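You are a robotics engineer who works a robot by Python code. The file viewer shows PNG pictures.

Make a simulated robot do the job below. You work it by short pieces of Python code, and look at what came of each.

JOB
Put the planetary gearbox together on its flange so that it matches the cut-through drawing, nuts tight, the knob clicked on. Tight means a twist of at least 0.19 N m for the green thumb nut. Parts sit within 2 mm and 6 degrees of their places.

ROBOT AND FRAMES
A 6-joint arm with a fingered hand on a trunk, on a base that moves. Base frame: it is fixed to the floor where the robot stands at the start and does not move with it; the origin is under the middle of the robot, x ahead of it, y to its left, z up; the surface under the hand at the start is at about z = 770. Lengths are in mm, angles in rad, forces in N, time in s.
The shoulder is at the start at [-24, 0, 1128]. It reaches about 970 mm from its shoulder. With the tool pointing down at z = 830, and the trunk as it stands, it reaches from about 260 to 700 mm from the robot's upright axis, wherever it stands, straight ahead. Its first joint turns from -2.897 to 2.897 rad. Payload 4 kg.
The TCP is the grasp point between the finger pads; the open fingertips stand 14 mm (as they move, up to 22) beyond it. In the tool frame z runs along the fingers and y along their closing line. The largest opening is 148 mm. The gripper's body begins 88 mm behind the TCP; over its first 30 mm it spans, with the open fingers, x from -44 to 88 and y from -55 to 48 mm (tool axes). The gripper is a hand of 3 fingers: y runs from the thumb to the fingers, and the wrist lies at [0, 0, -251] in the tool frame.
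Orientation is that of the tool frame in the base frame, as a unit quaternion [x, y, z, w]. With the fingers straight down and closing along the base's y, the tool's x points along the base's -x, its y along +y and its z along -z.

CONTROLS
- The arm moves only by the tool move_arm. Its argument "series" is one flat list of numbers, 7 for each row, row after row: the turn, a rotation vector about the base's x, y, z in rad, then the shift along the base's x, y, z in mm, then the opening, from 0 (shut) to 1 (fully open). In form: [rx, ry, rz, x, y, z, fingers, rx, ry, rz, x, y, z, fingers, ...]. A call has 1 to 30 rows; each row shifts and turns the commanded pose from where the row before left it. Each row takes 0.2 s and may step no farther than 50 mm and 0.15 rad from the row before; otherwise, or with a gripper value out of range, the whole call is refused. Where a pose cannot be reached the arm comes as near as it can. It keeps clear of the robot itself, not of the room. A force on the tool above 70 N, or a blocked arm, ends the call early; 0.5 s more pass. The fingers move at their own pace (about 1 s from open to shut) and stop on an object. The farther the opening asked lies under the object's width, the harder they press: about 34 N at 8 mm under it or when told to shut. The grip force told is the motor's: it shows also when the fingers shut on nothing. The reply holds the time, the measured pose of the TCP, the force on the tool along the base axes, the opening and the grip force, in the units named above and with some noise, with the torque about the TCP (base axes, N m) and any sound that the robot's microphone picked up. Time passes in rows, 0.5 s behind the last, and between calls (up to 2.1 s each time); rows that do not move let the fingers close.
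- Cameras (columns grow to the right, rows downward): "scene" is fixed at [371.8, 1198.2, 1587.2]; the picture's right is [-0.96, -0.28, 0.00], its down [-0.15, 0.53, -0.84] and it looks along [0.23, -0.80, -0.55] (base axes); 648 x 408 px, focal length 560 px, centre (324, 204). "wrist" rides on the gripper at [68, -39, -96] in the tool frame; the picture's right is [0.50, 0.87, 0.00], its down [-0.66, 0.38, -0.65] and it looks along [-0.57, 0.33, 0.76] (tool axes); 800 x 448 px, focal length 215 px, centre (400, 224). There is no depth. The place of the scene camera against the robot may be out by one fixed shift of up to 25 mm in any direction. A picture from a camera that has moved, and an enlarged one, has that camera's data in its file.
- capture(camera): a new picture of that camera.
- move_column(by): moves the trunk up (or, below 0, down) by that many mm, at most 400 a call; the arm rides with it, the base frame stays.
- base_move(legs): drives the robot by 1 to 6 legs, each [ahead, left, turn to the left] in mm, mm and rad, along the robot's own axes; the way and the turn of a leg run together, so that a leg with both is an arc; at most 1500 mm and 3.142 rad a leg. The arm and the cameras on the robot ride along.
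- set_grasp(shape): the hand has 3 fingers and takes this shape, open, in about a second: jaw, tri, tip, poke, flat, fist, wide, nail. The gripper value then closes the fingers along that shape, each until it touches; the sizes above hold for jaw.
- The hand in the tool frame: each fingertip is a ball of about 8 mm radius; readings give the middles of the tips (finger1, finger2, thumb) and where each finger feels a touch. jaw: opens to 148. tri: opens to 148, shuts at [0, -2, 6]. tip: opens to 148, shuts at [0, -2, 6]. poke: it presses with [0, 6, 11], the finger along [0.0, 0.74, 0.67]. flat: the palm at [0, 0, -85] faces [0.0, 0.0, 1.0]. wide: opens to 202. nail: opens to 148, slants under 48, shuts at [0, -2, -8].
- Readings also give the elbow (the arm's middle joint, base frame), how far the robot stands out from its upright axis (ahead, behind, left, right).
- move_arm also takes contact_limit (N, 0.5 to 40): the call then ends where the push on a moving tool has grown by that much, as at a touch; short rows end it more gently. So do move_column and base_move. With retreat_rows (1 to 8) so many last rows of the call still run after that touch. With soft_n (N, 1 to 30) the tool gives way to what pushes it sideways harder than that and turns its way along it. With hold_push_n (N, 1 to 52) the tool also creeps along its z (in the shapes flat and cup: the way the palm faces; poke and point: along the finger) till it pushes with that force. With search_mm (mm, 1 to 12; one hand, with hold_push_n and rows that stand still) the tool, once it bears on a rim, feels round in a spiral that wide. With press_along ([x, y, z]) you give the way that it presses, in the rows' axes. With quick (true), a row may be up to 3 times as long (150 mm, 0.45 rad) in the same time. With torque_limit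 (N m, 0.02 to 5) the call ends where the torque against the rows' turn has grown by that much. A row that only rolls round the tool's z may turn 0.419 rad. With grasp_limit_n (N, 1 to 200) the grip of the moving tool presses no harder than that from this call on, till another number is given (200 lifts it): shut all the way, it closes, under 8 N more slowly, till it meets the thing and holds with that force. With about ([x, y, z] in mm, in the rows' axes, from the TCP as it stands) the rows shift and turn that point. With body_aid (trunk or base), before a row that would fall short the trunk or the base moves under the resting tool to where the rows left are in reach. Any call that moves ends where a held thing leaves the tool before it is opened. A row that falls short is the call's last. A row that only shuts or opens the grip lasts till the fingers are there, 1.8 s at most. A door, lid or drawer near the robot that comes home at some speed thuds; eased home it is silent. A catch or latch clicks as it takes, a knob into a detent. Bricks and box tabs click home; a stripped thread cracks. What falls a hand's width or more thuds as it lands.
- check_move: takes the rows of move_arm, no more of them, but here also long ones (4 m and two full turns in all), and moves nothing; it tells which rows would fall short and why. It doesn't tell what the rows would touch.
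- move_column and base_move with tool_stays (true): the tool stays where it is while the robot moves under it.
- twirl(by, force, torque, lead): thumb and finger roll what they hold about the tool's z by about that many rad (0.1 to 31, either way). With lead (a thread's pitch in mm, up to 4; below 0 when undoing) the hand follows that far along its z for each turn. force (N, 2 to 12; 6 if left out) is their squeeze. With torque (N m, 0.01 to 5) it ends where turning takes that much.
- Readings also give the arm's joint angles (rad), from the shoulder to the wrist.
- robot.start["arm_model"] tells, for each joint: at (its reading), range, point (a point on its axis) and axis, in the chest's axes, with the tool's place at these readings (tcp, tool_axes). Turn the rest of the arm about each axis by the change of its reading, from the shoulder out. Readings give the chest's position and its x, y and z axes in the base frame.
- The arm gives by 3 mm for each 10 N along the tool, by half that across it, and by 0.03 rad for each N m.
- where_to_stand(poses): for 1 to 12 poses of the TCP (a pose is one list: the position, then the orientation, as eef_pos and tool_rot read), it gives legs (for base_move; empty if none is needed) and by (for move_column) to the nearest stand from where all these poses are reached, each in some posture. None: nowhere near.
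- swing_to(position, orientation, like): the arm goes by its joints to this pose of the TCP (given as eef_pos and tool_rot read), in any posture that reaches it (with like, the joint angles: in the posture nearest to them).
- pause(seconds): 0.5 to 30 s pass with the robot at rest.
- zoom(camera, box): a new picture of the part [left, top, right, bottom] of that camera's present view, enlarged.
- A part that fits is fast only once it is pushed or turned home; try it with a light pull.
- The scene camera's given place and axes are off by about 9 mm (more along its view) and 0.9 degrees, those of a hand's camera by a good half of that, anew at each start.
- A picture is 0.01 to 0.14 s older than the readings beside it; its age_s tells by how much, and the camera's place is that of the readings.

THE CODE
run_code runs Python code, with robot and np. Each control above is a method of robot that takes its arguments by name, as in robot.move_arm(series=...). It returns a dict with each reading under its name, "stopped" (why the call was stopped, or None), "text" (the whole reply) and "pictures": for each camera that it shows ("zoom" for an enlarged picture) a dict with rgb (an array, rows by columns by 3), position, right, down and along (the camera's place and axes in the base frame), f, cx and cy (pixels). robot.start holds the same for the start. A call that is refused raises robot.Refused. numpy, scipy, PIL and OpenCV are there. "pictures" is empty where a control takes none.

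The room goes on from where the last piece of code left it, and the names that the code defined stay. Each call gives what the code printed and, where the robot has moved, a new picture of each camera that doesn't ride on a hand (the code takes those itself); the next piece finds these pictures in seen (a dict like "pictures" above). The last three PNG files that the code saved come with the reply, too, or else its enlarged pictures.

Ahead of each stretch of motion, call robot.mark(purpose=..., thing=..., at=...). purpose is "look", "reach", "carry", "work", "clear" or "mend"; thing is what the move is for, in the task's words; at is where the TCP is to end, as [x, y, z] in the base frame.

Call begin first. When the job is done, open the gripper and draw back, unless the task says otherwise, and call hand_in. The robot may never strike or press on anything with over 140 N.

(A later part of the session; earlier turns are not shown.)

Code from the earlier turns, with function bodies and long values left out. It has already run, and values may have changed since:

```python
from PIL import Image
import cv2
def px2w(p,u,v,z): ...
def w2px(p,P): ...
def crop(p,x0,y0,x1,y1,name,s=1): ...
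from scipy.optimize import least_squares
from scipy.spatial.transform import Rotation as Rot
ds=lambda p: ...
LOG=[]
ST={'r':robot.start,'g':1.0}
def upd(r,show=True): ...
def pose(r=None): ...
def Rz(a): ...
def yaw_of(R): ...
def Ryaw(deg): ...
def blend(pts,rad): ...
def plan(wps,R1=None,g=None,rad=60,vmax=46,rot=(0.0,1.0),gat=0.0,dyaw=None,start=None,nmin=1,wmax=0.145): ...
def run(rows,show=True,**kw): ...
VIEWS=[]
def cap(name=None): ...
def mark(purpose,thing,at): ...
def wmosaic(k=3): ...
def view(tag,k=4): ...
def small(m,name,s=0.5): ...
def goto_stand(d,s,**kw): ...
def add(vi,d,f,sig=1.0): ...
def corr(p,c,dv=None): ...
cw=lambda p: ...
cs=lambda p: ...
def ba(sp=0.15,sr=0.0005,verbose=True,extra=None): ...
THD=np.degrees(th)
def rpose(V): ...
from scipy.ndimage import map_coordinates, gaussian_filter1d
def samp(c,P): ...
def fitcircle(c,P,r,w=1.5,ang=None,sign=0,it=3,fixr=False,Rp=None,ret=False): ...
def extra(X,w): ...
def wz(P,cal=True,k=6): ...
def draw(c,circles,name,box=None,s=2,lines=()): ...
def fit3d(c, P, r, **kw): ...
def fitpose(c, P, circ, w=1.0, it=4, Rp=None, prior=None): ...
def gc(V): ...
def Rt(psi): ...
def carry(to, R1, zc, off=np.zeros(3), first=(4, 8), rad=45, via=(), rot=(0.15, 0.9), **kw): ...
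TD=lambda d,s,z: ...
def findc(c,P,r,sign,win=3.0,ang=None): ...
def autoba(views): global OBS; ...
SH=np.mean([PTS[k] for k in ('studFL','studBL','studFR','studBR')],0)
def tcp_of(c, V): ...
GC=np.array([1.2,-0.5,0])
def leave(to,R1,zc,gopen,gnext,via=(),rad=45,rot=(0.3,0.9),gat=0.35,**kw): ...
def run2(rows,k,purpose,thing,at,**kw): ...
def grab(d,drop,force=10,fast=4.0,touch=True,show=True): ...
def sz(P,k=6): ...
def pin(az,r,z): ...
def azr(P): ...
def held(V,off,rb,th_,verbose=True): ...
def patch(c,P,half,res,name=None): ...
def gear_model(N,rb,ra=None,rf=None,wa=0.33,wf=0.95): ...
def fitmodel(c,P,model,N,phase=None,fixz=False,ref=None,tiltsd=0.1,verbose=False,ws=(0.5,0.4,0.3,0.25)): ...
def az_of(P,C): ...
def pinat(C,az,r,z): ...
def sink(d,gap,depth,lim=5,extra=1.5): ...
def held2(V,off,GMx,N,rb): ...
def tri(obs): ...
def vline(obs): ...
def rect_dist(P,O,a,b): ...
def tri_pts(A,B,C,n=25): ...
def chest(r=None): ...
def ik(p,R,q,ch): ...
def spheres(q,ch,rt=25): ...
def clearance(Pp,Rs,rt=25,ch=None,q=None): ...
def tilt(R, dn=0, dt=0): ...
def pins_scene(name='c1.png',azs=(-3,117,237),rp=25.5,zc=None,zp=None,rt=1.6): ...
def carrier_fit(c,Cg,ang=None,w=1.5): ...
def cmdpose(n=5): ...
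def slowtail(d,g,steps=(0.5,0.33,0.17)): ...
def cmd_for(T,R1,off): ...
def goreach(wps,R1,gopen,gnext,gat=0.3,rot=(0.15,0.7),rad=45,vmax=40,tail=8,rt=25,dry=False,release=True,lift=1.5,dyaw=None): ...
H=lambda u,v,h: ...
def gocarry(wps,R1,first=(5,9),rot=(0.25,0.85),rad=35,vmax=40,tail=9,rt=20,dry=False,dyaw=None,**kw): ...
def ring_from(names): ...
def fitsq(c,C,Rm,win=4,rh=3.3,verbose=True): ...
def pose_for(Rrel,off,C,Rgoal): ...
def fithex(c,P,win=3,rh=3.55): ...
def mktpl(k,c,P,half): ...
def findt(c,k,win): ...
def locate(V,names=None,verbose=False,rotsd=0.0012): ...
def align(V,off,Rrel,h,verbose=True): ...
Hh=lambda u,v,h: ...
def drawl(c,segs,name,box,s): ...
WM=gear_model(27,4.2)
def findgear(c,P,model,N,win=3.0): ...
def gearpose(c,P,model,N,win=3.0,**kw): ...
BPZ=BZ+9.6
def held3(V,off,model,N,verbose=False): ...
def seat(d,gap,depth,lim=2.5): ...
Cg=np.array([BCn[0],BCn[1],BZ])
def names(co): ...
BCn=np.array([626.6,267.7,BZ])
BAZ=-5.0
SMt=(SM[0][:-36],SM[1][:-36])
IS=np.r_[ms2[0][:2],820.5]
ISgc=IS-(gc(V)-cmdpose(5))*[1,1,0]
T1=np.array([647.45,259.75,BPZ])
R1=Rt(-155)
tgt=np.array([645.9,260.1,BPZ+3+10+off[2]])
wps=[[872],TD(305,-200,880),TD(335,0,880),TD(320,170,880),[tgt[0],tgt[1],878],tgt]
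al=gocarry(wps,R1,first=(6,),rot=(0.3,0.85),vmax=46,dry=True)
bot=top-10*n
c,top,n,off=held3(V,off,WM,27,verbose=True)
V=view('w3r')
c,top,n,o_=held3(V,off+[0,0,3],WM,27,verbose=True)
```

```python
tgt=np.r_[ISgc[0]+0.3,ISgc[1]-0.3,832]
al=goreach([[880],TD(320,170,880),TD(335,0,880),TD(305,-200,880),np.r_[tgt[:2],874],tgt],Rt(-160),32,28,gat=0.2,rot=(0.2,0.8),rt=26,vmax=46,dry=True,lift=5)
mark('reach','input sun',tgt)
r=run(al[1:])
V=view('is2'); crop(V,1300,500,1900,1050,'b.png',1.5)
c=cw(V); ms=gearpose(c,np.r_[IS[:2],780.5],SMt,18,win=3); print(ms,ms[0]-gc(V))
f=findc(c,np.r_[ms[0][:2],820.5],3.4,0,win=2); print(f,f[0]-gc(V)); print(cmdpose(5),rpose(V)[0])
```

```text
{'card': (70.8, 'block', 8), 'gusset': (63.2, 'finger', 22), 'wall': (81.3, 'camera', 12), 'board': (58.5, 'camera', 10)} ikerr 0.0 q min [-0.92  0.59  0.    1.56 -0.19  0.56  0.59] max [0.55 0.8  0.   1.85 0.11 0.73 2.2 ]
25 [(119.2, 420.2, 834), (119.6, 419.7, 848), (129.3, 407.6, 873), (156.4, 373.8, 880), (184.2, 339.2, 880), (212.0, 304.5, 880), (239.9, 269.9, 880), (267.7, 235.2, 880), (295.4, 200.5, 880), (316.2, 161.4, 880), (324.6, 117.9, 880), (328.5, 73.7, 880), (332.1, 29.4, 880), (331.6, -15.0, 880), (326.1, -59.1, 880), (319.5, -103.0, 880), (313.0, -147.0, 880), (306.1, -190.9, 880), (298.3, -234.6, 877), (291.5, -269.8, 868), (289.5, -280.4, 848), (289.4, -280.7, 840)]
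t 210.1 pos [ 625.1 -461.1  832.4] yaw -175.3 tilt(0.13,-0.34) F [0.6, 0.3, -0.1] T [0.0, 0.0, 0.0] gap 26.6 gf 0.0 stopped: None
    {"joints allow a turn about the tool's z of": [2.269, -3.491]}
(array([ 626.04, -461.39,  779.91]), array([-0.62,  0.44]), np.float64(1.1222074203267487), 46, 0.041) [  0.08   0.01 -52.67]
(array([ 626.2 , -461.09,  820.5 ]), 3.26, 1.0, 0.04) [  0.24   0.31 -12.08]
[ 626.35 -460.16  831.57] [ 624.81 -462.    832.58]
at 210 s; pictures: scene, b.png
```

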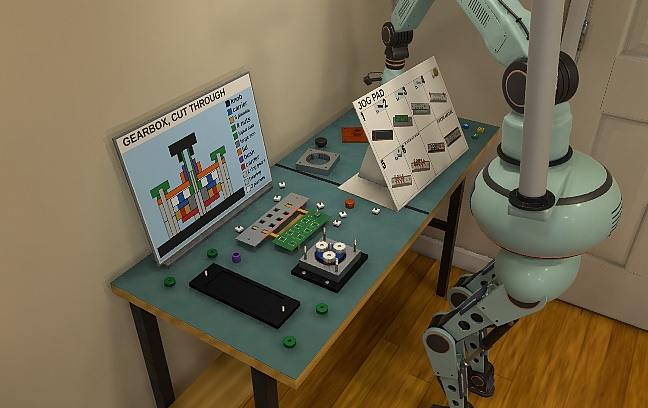

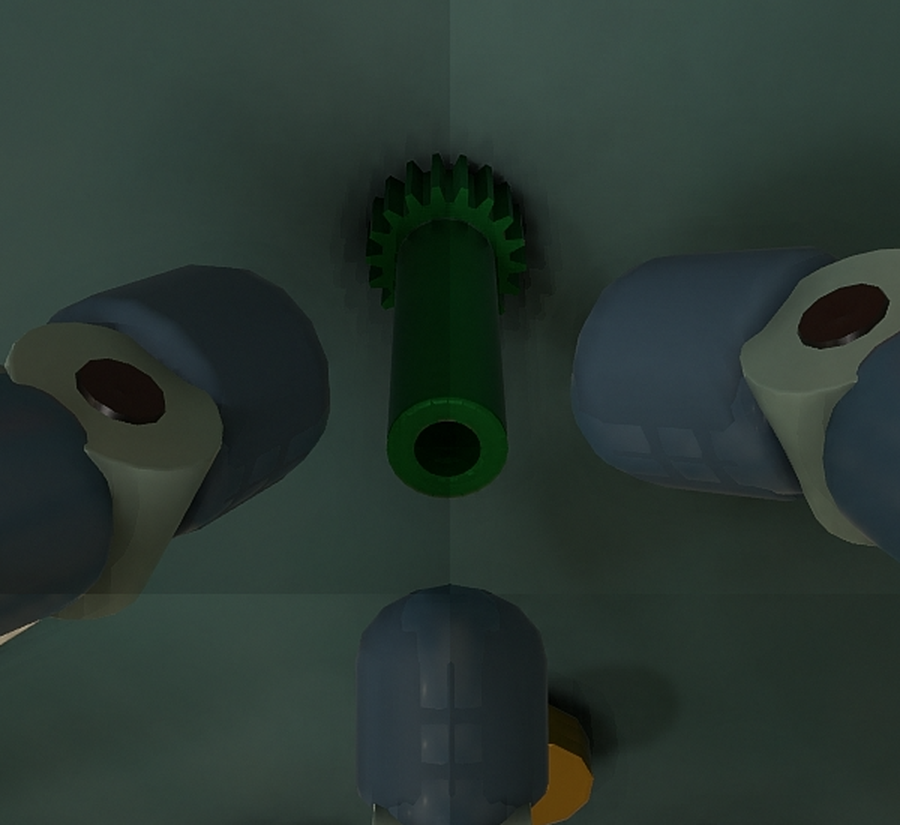

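```python
g=ST['g']
mark('reach','input sun',[625.7,-460.8,809.5])
r=run(slowtail([-0.5,-0.6,-22.5],g,(0.3,0.35,0.23,0.12))+[[0,0,0,0,0,0,g]])
V=view('is3'); c=cw(V); f=findc(c,np.r_[ms[0][:2],820.5],3.3,0,win=2); print(f,f[0]-gc(V))
crop(V,1300,500,1900,1150,'b.png',1.5)
```

```text
t 211.3 pos [ 626.3 -459.9  809.3] yaw -175.3 tilt(0.13,-0.34) F [0.3, -0.1, -0.2] T [0.01, -0.04, 0.01] gap 26.6 gf 0.1 stopped: None
    {"joints allow a turn about the tool's z of": [2.269, -3.491]}
(array([ 625.49, -459.86,  820.5 ]), 3.37, 0.45, 0.02) [-2.29 -2.77 10.99]
at 211 s; pictures: scene, b.png
```

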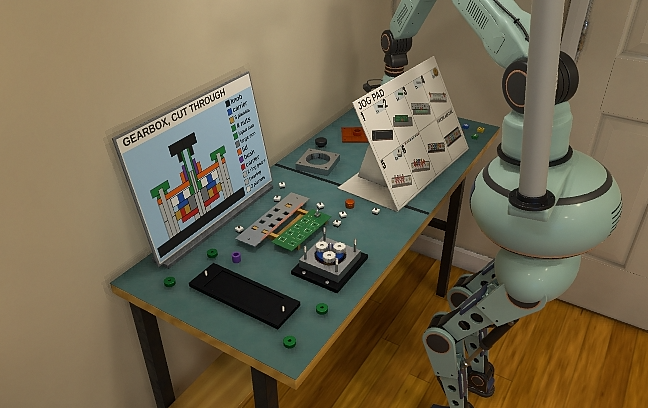

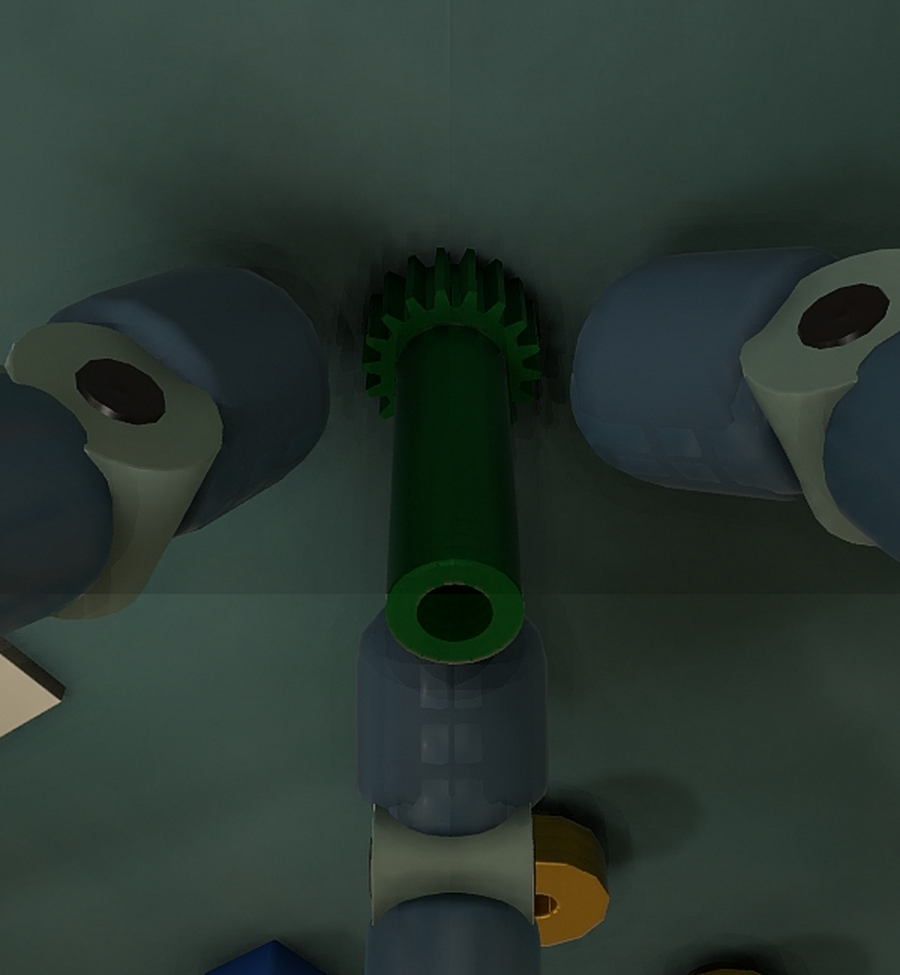

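```python
t0=px2w(c,1300+455/1.5,500+612/1.5,820.5); print(t0,t0-gc(V))
print(fitpose(c,t0,[(3.26,0,None),(6.0,-0.3,None)],w=0.6))
ms=gearpose(c,np.r_[t0[:2],780.5],SMt,18,win=3); print(ms,ms[0]-gc(V)); print(GC, gc(V), rpose(V)[0], cmdpose(5))
```

```text
[ 627.5  -457.72  820.5 ] [-0.28 -0.63 10.99]
(array([ 626.91, -458.13,  819.94]), array([-0.92,  1.71]), 0.8)
(array([ 627.22, -457.97,  780.47]), array([-0.52, -0.1 ]), np.float64(1.1405201627913224), 80, 0.041) [ -0.57  -0.88 -29.05]
[ 1.2 -0.5  0. ] [ 627.78 -457.09  809.51] [ 626.63 -457.68  809.52] [ 625.81 -460.76  808.97]
at 211 s; pictures: scene
```

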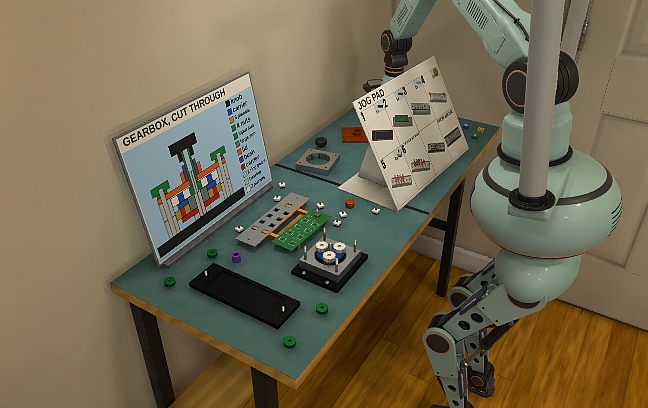

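```python
r=run([[0,0,0,0,0,0,0]],grasp_limit_n=12)
V=view('is4'); c=cw(V); crop(V,1300,500,1900,1150,'b.png',1.5)
p,R=rpose(V)
tp=fitpose(c,t0,[(3.26,0,None),(6.0,-0.3,None)],w=1.0); print(tp,R.T@(tp[0]-p))
ms=gearpose(c,ms[0],SMt,18,win=3); print(ms,R.T@(ms[0]-p))
```

```text
t 212.5 pos [ 626.3 -459.9  809.4] yaw -175.2 tilt(0.13,-0.34) F [0.1, -0.9, -0.2] T [0.02, 0.06, -0.01] gap 6.5 gf 12.4 stopped: None
    {'mean force': [-0.05, -0.05, 0.19], 'touch': [[6.1, 3.9, 6.9], [-4.9, 5.1, 4.4], [0.3, -3.5, 6.5]], "joints allow a turn about the tool's z of": [2.269, -3.491]}
(array([ 633.03, -453.98,  828.36]), array([ 1.69, -3.67]), 0.57) [  6.65  -3.07 -18.77]
(array([ 627.45, -456.78,  775.13]), array([  4.48, -13.94]), np.float64(14.705070793312142), 10, 0.017) [ 0.9  -1.1  34.48]
at 213 s; pictures: scene, b.png
```

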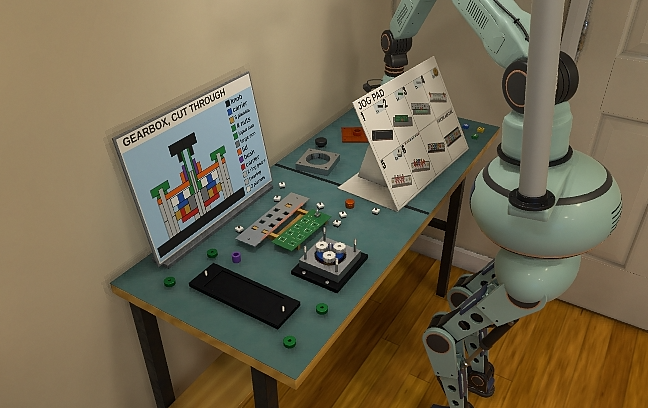

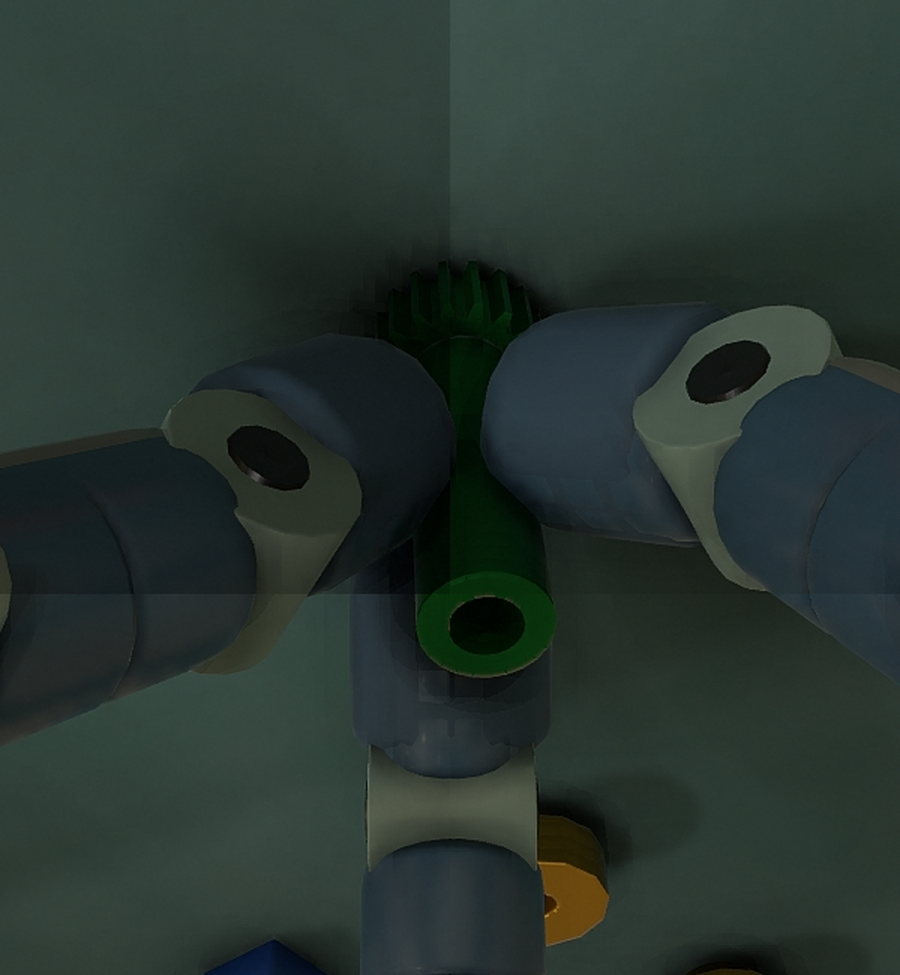

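```python
def sunmodel():
    Pm,Nm=SMt; X=[];Nn=[];K=[]
    for z_ in (10.,0.):
        X.append(Pm+[0,0,z_]); Nn.append(Nm); K+= ['gt' if z_ else 'gb']*len(Pm)
    a=np.radians(np.arange(0,360,6.)); E=np.stack([np.cos(a),np.sin(a),0*a],1)
    for r_,z_,k in ((3.26,50,'bore'),(6.0,49.8,'rim'),(6.0,10,'junc')):
        X.append(E*r_+[0,0,z_]); Nn.append(E); K+=[k]*len(E)
    return np.concatenate(X),np.concatenate(Nn),np.array(K)
SX,SN,SK=sunmodel()
def sunfit(c,B,Rm,wins=(0.9,0.6,0.4,0.3),name=None,zprior=None):
    B=np.array(B,float); im=c['rgb'].astype(float)
    blue=(im[...,2]>im[...,1]*0.95)&(im.max(2)>12); blue=cv2.dilate(blue.astype(np.uint8),np.ones((3,3),np.uint8)); blue=cv2.erode(blue,np.ones((7,7),np.uint8)); blue=cv2.dilate(blue,np.ones((13,13),np.uint8))>0
    for w in wins:
        X=B+SX@Rm.T; Nn=SN@Rm.T; v=c['position']-B; v-=Rm[:,2]*(v@Rm[:,2]); v/=np.linalg.norm(v)
        rad=SX*[1,1,0]@Rm.T; rr=np.linalg.norm(rad,axis=1); cs_=rad@v/rr
        ok=np.where(SK=='gt',cs_>-0.3,np.where(SK=='gb',(cs_>0.35)&(rr>9.0)&(Nn@v>0.2),np.where(SK=='junc',cs_>0.4,True)))
        uv=w2px(c,X); ok&=~blue[uv[:,1].astype(int),uv[:,0].astype(int)]
        t=np.arange(-w-0.25,w+0.25,0.03); I=gaussian_filter1d(np.log(samp(c,X[:,None]+Nn[:,None]*t[None,:,None])+8),2.5,axis=1); gm=np.linalg.norm(np.gradient(I,axis=1),axis=2); gm[:,:7]=0; gm[:,-7:]=0
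        Q=X+Nn*t[gm.argmax(1)][:,None]; wt=np.clip(gm.max(1)/0.02,0,1)*ok; U=w2px(c,Q)
        tg=w2px(c,X+np.cross(Rm[:,2],Nn)*0.1)-uv; tg/=np.linalg.norm(tg,axis=1)[:,None]; nn=np.stack([-tg[:,1],tg[:,0]],1)
        def fn(x):
            R2=Rot.from_rotvec(x[3:]).as_matrix()@Rm; e=wt*((w2px(c,B+x[:3]+SX@R2.T)-U)*nn).sum(1)
            return e if zprior is None else np.r_[e,(B[2]+x[2]-zprior[0])/zprior[1]]
        s=least_squares(fn,np.zeros(6),loss='cauchy',f_scale=0.7,x_scale=[1]*3+[.03]*3); B=B+s.x[:3]; Rm=Rot.from_rotvec(s.x[3:]).as_matrix()@Rm
    e=s.fun[:len(SX)]; print('sun bottom',B,'tilt',np.degrees(Rm[:2,2]),{k:(int((ok&(SK==k)).sum()),round(float(np.median(np.abs(e[ok&(SK==k)]))),2)) for k in set(SK) if (ok&(SK==k)).any()})
    if name:
        uv=w2px(c,B+SX@Rm.T)[ok]; x0,y0=(uv.min(0)-30).astype(int); x1,y1=(uv.max(0)+30).astype(int); k=3.5
        o=cv2.resize(c['rgb'][y0:y1,x0:x1],None,fx=k,fy=k,interpolation=cv2.INTER_CUBIC); o=(255*(o/255.)**0.5).astype(np.uint8)
        for u in (uv-[x0,y0])*k: cv2.circle(o,(int(u[0]),int(u[1])),1,(255,0,255),-1)
        Image.fromarray(o).save(name)
    return B,Rm
Vs={v['tag']:v for v in VIEWS}
c3=cw(Vs['is3']); B3,R3=sunfit(c3,[627.22,-457.97,770.5],Rz(np.radians(1.14)),name='a.png')
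c=cw(V); tt=px2w(c,1300+486.5/1.5,500+624/1.5,820.3); gg=px2w(c,1300+459/1.5,500+337/1.5,780.5); v=c['position']-gg; v[2]=0; gg=gg-6*v/np.linalg.norm(v)
ax=(tt-gg)/np.linalg.norm(tt-gg); print(tt,gg,np.degrees(ax))
Rt0=Rot.from_rotvec(np.cross([0,0,1],ax)).as_matrix()
for ph in (-4,1,6):
    B4,R4=sunfit(c,gg-10*ax,Rt0@Rz(np.radians(ph)),name='b.png' if ph==1 else None); print(np.degrees(np.arctan2(R4[1,0],R4[0,0])))
```

```text
sun bottom [ 626.72 -458.27  769.55] tilt [-0.11 -0.04] {np.str_('bore'): (60, 0.15), np.str_('gb'): (14, 0.21), np.str_('junc'): (22, 1.41), np.str_('gt'): (85, 0.33), np.str_('rim'): (30, 0.45)}
[ 627.68 -460.93  820.3 ] [ 626.25 -459.81  780.5 ] [ 2.06 -1.6  57.24]
sun bottom [ 625.83 -459.56  770.56] tilt [ 2.01 -1.67] {np.str_('bore'): (60, 0.2), np.str_('gb'): (15, 1.07), np.str_('junc'): (14, 0.37), np.str_('gt'): (36, 1.26), np.str_('rim'): (34, 0.39)}
-7.583735803271685
sun bottom [ 626.15 -459.52  770.61] tilt [ 1.7  -1.67] {np.str_('bore'): (60, 0.15), np.str_('gb'): (15, 0.13), np.str_('junc'): (14, 0.83), np.str_('gt'): (36, 0.45), np.str_('rim'): (33, 0.34)}
3.812567108420152
sun bottom [ 626.16 -459.53  770.62] tilt [ 1.7  -1.65] {np.str_('bore'): (60, 0.17), np.str_('gb'): (15, 0.16), np.str_('junc'): (14, 0.83), np.str_('gt'): (36, 0.5), np.str_('rim'): (33, 0.3)}
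3.8570857084368995
at 213 s; pictures: a.png, b.png
```

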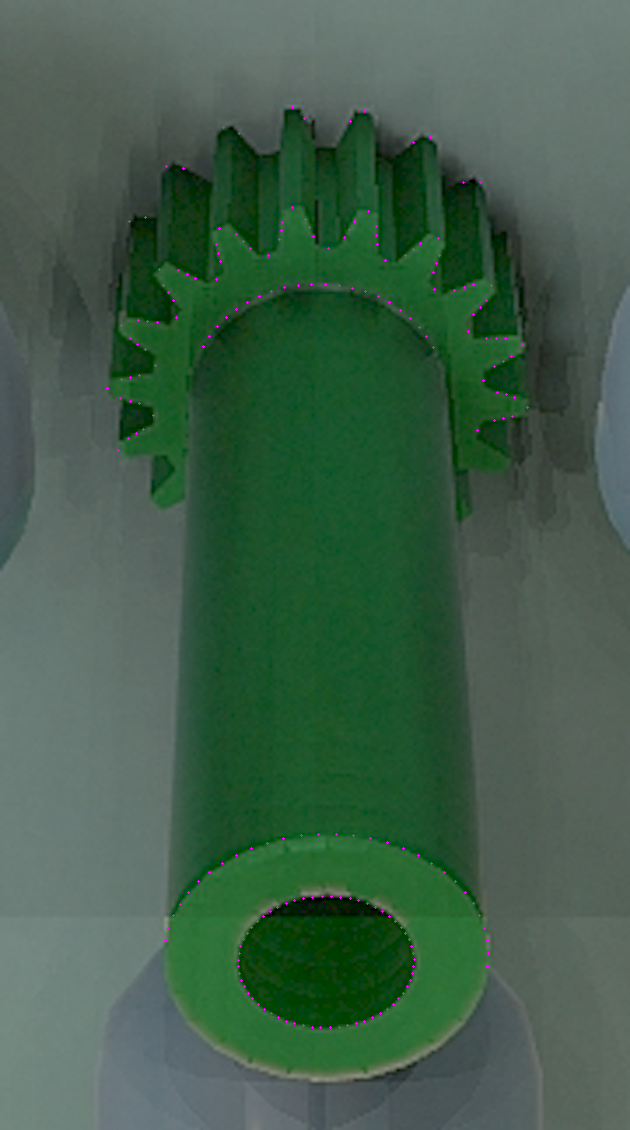

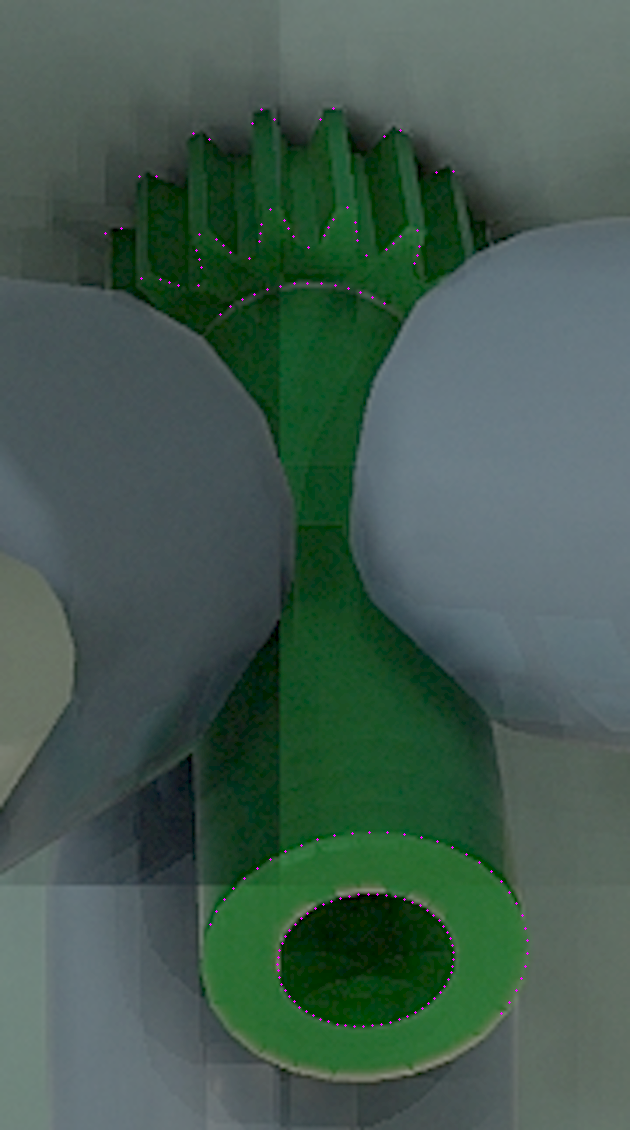

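```python
p,R=rpose(V); offS=R.T@(B4-p); RrelS=R.T@R4; print(offS)
def upright(R1,Rrel):
    n=R1@Rrel[:,2]; ax=np.cross(n,[0,0,1]); return Rot.from_rotvec(ax/np.linalg.norm(ax)*np.arcsin(np.linalg.norm(ax))).as_matrix()@R1
R1=upright(Rt(-160),RrelS)
tgt=SH+[0,0,3.5]-R1@offS-np.array([0.75,0.3,0]); print(tgt)
wps=[[880],TD(305,-200,890),TD(335,0,893),TD(320,170,897),[tgt[0],tgt[1],903],tgt]
al=gocarry(wps,R1,rot=(0.3,0.85),vmax=44,tail=6,rad=25,dry=True)
mark('carry','input sun',tgt-[0,0,28])
r=run(al)
V=view('is_over'); small(V,'a.png',0.5)
c,good=locate(V,verbose=True); p,R=tcp_of(c,V); print(p,cmdpose(5))
B5,R5=sunfit(c,p+R@offS,R@RrelS,name='b.png'); print(R.T@(B5-p),'to shaft',SH-B5)
z=sz(SH,6); im=cv2.resize(z['rgb'],None,fx=2,fy=2,interpolation=cv2.INTER_CUBIC); Image.fromarray(im).save('c.png')
```

```text
[-0.61  1.51 39.01]
[624.45 270.01 878.92]
{'card': (69.1, 'finger', 14), 'gusset': (62.5, 'finger', 0), 'wall': (79.3, 'camera', 9), 'board': (62.3, 'camera', 11)} ikerr 0.0 q min [-0.99  0.53  0.    1.56 -0.27  0.62  0.59] max [0.55 0.81 0.   1.89 0.11 0.73 2.42]
27 [(289.8, -281.4, 823), (289.8, -281.4, 837), (290.1, -279.7, 867), (296.8, -243.8, 885), (304.6, -201.2, 889), (311.3, -158.2, 891), (317.7, -115.1, 891), (324.2, -72.1, 892), (330.7, -29.0, 893), (333.5, 14.4, 893), (329.9, 57.8, 894), (326.1, 101.2, 895), (322.2, 144.5, 896), (306.9, 184.6, 897), (278.3, 217.4, 898), (249.6, 250.2, 899), (220.8, 282.9, 900), (192.1, 315.6, 900), (163.3, 348.3, 901), (134.6, 381.0, 902), (110.2, 408.8, 902), (97.6, 423.0, 893), (96.9, 423.8, 885)]
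t 218.4 pos [624.8 270.7 878.5] yaw -175.3 tilt(1.46,-2.00) F [0.8, -0.1, -0.3] T [0.0, 0.03, 0.01] gap 5.2 gf 12.2 stopped: None
    {'touch': [[7.7, 4.1, 6.1], [-4.2, 4.8, 5.0], [0.7, -2.3, 6.0]], "joints allow a turn about the tool's z of": [0.524, -5.411]}
is_over 13 of 13 dv [ 0.03 -0.35  1.88  0.26  0.17 -0.16] rms 0.37 ['pcb1', 'pcb2', 'pcb3', 'pcb4', 'pcb5', 'pcb7', 'r2c', 'panelR', 'studFL', 'studBL', 'studBR', 'hexFL', 'hexBL']
[625.38 270.68 878.93] [623.99 270.29 879.02]
sun bottom [626.64 266.81 839.98] tilt [0.14 1.96] {np.str_('bore'): (60, 0.16), np.str_('gb'): (3, 0.5), np.str_('junc'): (14, 1.66), np.str_('gt'): (36, 0.28), np.str_('rim'): (23, 0.21)}
[ 0.09  2.55 39.08] to shaft [-0.76  0.56 -3.49]
at 218 s; pictures: scene, a.png, b.png, c.png
```

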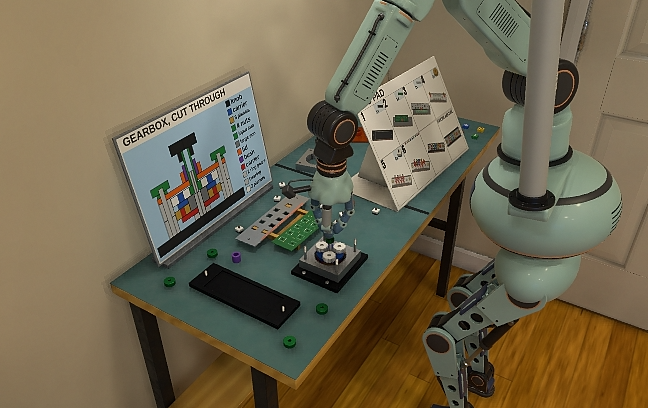

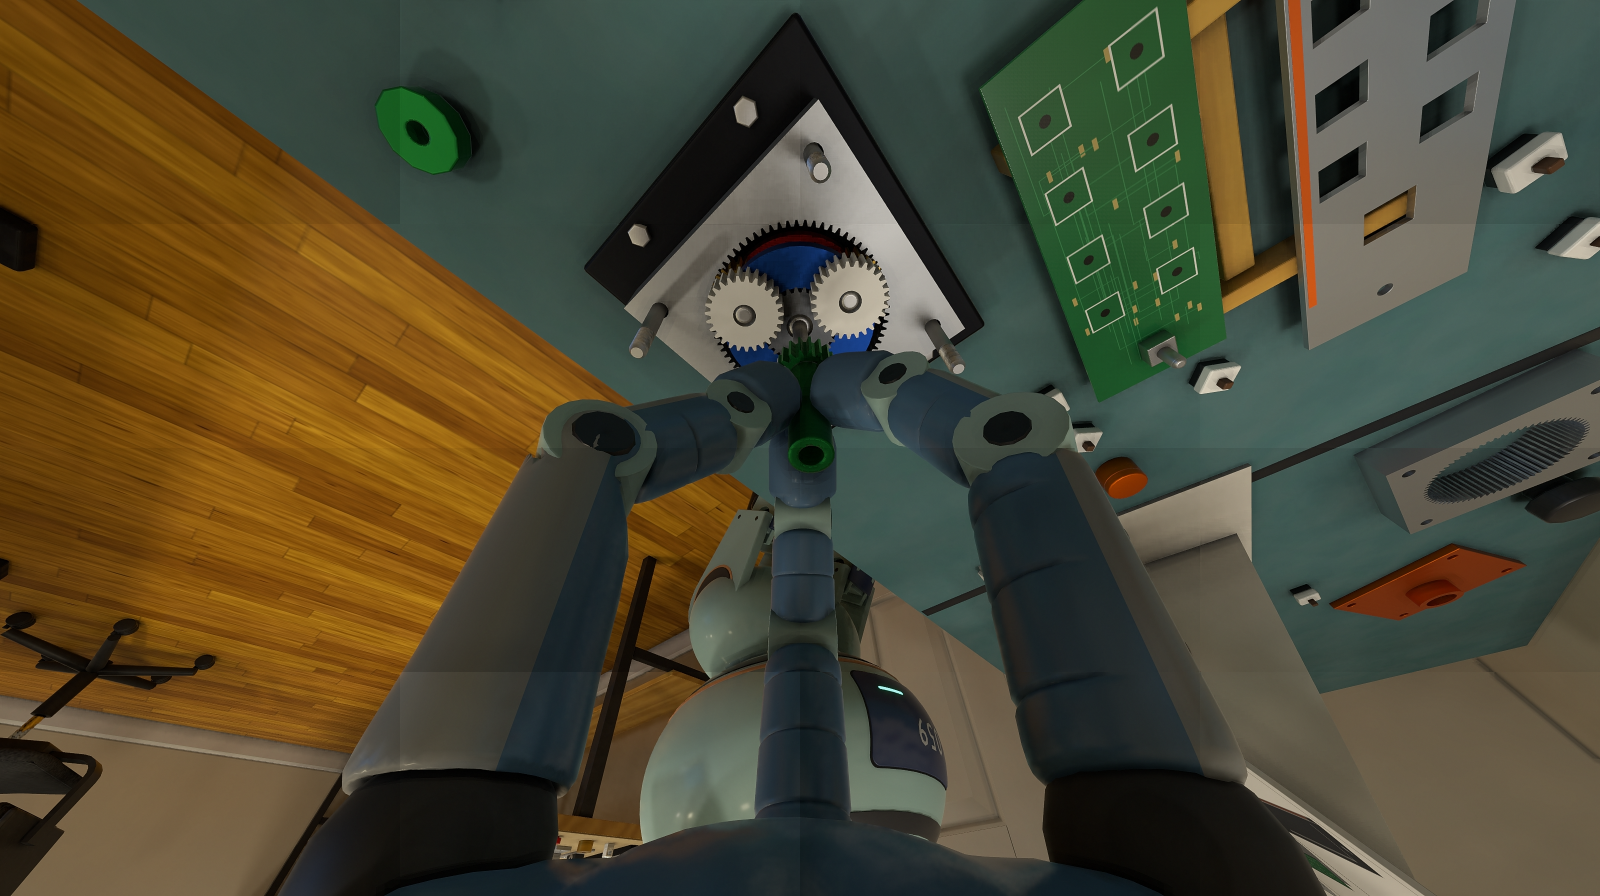

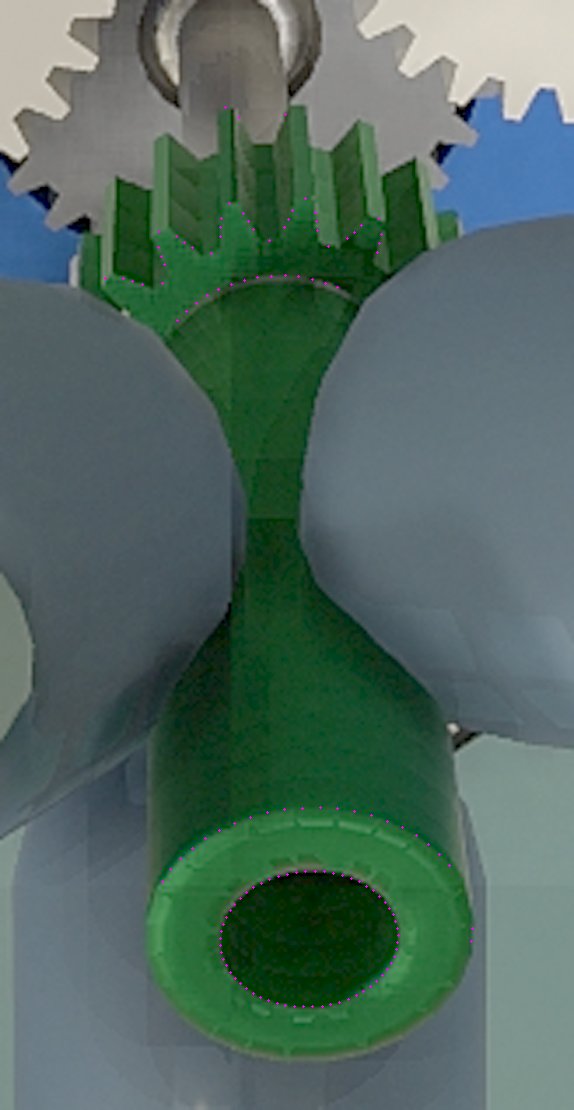

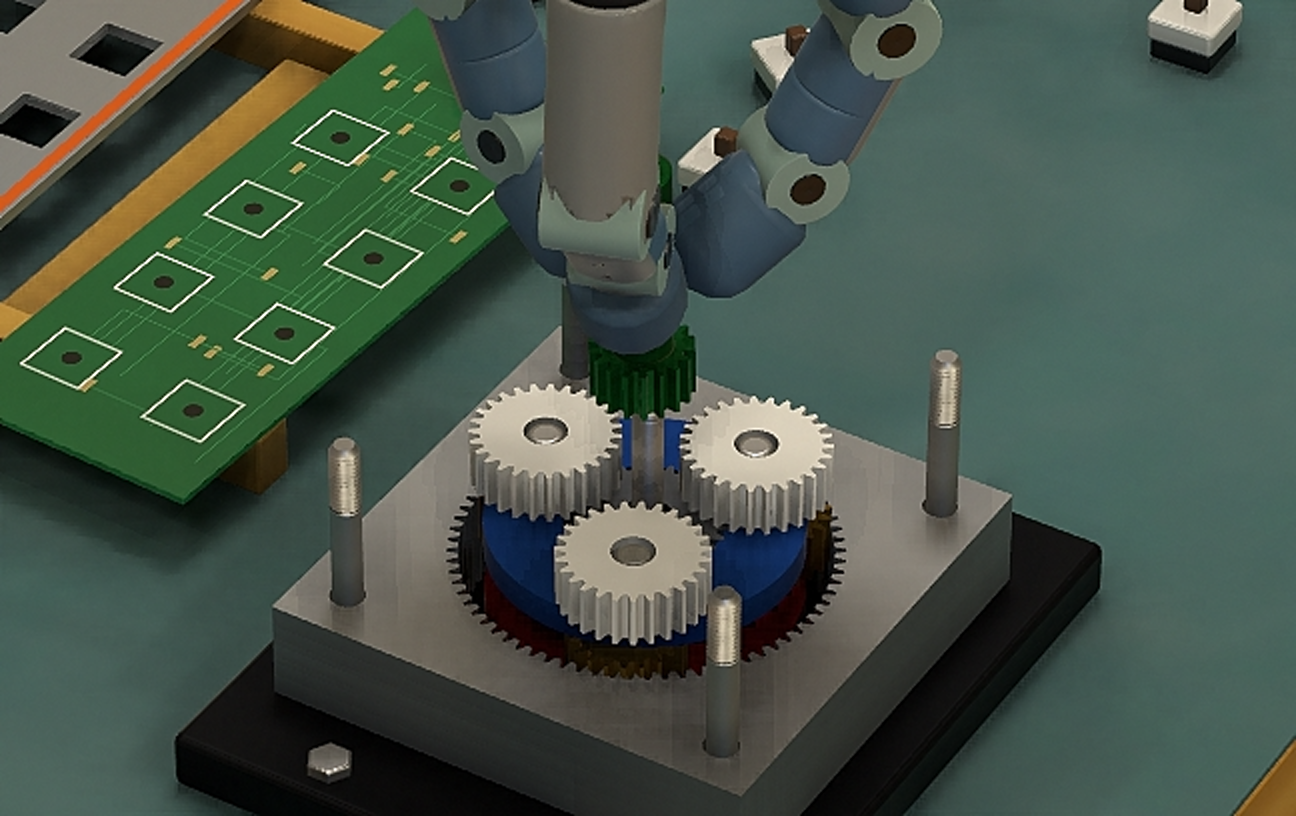

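```python
g=ST['g']; n=R5[:,2]; rv=np.cross(n,[0,0,1]); ab=B5-p; d=(SH-B5)+np.array([0.15,0,0])
rows=[list(rv*0.6)+[d[0]*0.6,d[1]*0.6,-1.0,g],list(rv*0.4)+[d[0]*0.4,d[1]*0.4,-1.0,g],[0,0,0,0,0,-1,g],[0,0,0,0,0,-1.3,g],[0,0,0,0,0,-2,g]]+[[0,0,0,0,0,-3.3,g]]*3+[[0,0,0,0,0,-2.2,g]]*5
print(np.array(rows)[:,5].sum())
mark('carry','input sun',p+[d[0],d[1]-1.3,-27.2])
r=run(rows,contact_limit=3.0,about=[float(x) for x in ab])
V=view('is_down'); crop(V,1250,400,2000,1100,'a.png',1.3)
c,good=locate(V,verbose=True); p,R=tcp_of(c,V)
```

```text
-27.199999999999996
t 221.8 pos [623.9 269.  852.5] yaw -175.4 tilt(1.72,-0.05) F [1.6, -1.2, 0.0] T [-0.02, 0.02, 0.0] gap 7.3 gf 12.1 stopped: stopped in row 13: the force on the tool changed by as much as was asked; the commanded pose now lies on the row's line, as far along as the tool got
    {'touch': [[6.5, 3.9, 4.8], [-4.1, 4.3, 4.7], [0.6, -2.7, 5.2]], "joints allow a turn about the tool's z of": [0.524, -5.411], 'stopped in row 13': "the force on the tool changed by as much as was asked; the commanded pose now lies on the row's line, as far along as the tool got"}
is_down 12 of 12 dv [-0.38 -1.5  -0.35  0.11  0.11 -0.38] rms 0.43 ['pcb1', 'pcb2', 'pcb3', 'pcb4', 'pcb5', 'pcb7', 'r2c', 'panelR', 'studFL', 'studBL', 'hexFL', 'hexBL']
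at 222 s; pictures: scene, a.png
```

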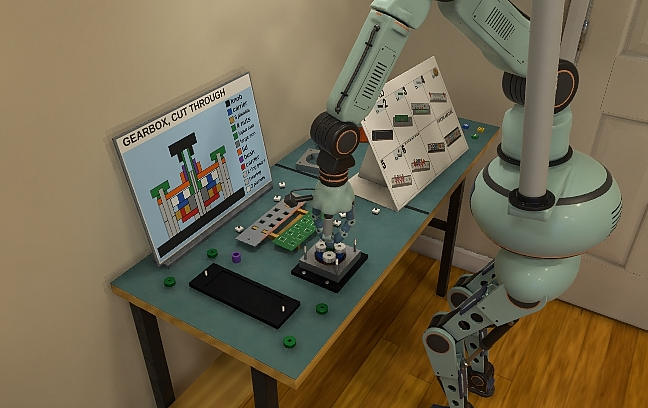

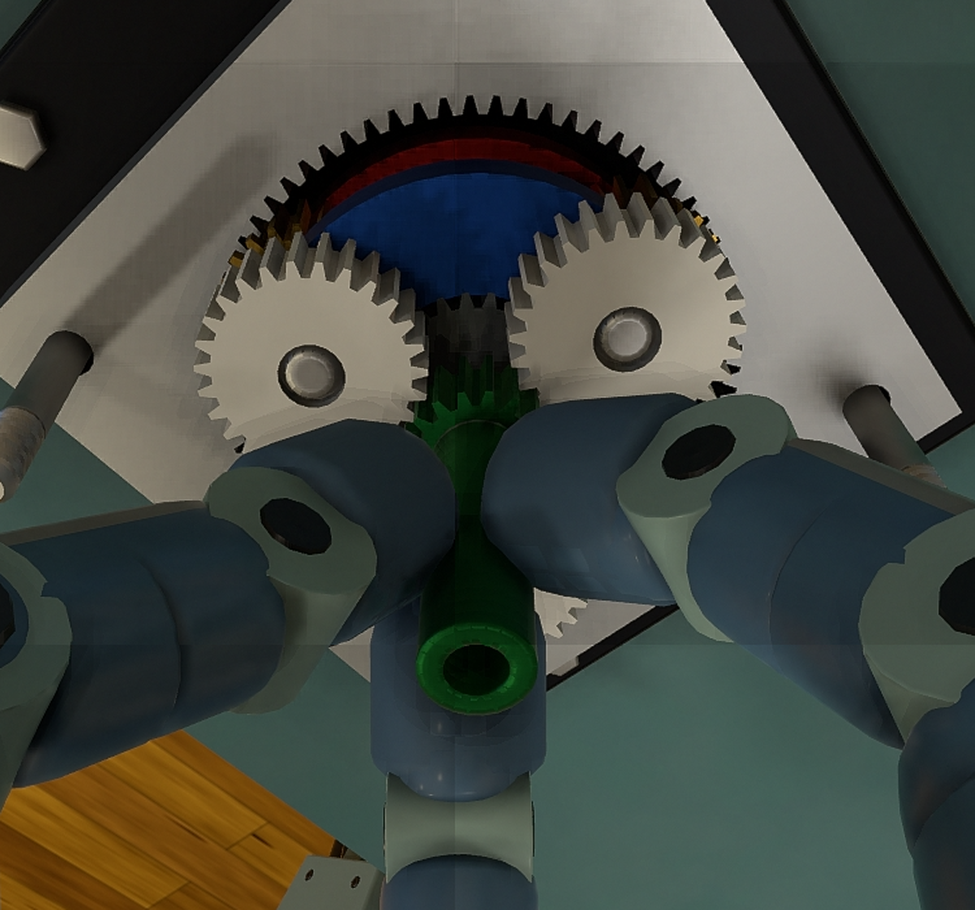

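```python
for L in LOG:
    if L['finger_gap']>80:
        pp,RR=pose(L); print(L['time'],pp,'psi %.1f'%(np.degrees(yaw_of(RR))-THD),'gap',L['finger_gap'],'gf',L['grasp_force'],'F',L['contact_force'],'tips',L['fingertips'],'touch',L.get('touch'),L['stopped'] and L['stopped'][:20])
Vs={v['tag']:v for v in VIEWS}
small(Vs['ring1_lift2'],'a.png',0.4); small(Vs['ring1_low'],'b.png',0.4); small(Vs['ring1_down2'],'c.png',0.4)
```

```text
0.9 [ 365.4 -184.8 1047.2] psi 15.0 gap 147.7 gf 0.1 F [0.2, 0.3, -0.5] tips [[71.2, 41.1, 5.9], [-71.2, 41.1, 6.3], [0.1, -82.1, 5.9]] touch None None
17.8 [590.5 451.  816.7] psi -140.4 gap 139.2 gf 0.0 F [0.2, 0.8, 0.2] tips [[70.7, 39.7, 5.9], [-69.5, 41.0, 5.5], [0.4, -81.6, 5.8]] touch None None
36.7 [765.1 -22.2 832.8] psi -153.3 gap 141.4 gf 0.0 F [0.7, -1.1, -0.4] tips [[70.4, 39.8, 6.0], [-70.4, 41.3, 5.5], [0.4, -82.2, 5.9]] touch None None
115.7 [624.1 266.6 868.7] psi -88.7 gap 115.5 gf 0.1 F [-0.2, -0.7, 0.9] tips [[60.4, 34.3, 7.3], [-58.5, 34.4, 6.7], [0.7, -67.2, 6.4]] touch None None
118.2 [582.2 103.7 868.1] psi -89.6 gap 129.3 gf 0.0 F [0.2, 0.9, 0.6] tips [[62.7, 35.5, 5.5], [-63.7, 36.2, 5.8], [0.0, -72.7, 5.4]] touch None None
119.1 [579.1 105.4 806.9] psi -89.0 gap 129.3 gf 0.1 F [-0.4, 1.1, -0.2] tips [[62.7, 35.5, 5.5], [-63.7, 36.2, 5.8], [0.0, -72.7, 5.4]] touch None None
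120.2 [577.2 104.5 789.4] psi -89.0 gap 129.3 gf 0.0 F [0.0, 0.4, -0.1] tips [[62.7, 35.5, 5.5], [-63.7, 36.2, 5.8], [0.0, -72.7, 5.4]] touch None None
121.7 [577.8 106.3 789.1] psi -89.1 gap 112.8 gf 25.1 F [-0.2, -0.7, 0.5] tips [[56.4, 28.5, 7.3], [-53.2, 28.3, 5.9], [0.6, -61.2, 7.0]] touch [[50.9, 28.9, 7.0], [-49.3, 27.8, 6.4], [0.1, -55.9, 6.8]] None
122.6 [578.1 105.5 798.4] psi -89.1 gap 104.0 gf 24.8 F [0.2, 0.2, -3.0] tips [[55.0, 26.6, 7.0], [-54.0, 26.9, 6.0], [0.0, -51.1, 6.4]] touch [[50.5, 26.5, 6.4], [-49.2, 26.9, 5.2], [-0.9, -46.6, 6.5]] None
125.7 [621.4 264.9 860.9] psi -90.4 gap 104.9 gf 25.3 F [-0.1, 0.6, -2.7] tips [[55.4, 29.7, 7.0], [-54.3, 28.9, 6.1], [0.2, -50.9, 6.4]] touch [[51.2, 29.8, 7.2], [-48.5, 28.8, 5.6], [0.0, -45.1, 6.9]] None
126.8 [622.4 266.6 857.4] psi -90.3 gap 104.9 gf 25.1 F [0.2, 0.4, -3.3] tips [[55.4, 29.7, 7.0], [-54.3, 28.9, 6.1], [0.2, -50.9, 6.4]] touch [[51.0, 29.8, 6.6], [-49.0, 28.9, 6.1], [0.3, -44.9, 6.0]] None
128.9 [620.7 266.6 842.7] psi -90.2 gap 105.2 gf 24.8 F [-0.1, -0.2, -1.6] tips [[55.4, 29.7, 7.0], [-54.3, 28.9, 6.1], [0.2, -50.9, 6.4]] touch [[51.2, 29.7, 7.5], [-48.8, 29.0, 5.8], [-0.6, -44.5, 6.9]] stopped in row 8: th
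132.5 [619.  267.2 801.5] psi -90.2 gap 105.2 gf 25.2 F [-0.1, 0.9, -1.7] tips [[55.4, 29.7, 7.0], [-54.3, 28.9, 6.1], [0.3, -50.4, 7.3]] touch [[50.9, 29.9, 7.2], [-49.9, 28.7, 6.1], [0.0, -44.1, 7.0]] stopped in row 14: t
at 222 s; pictures: a.png, b.png, c.png
```

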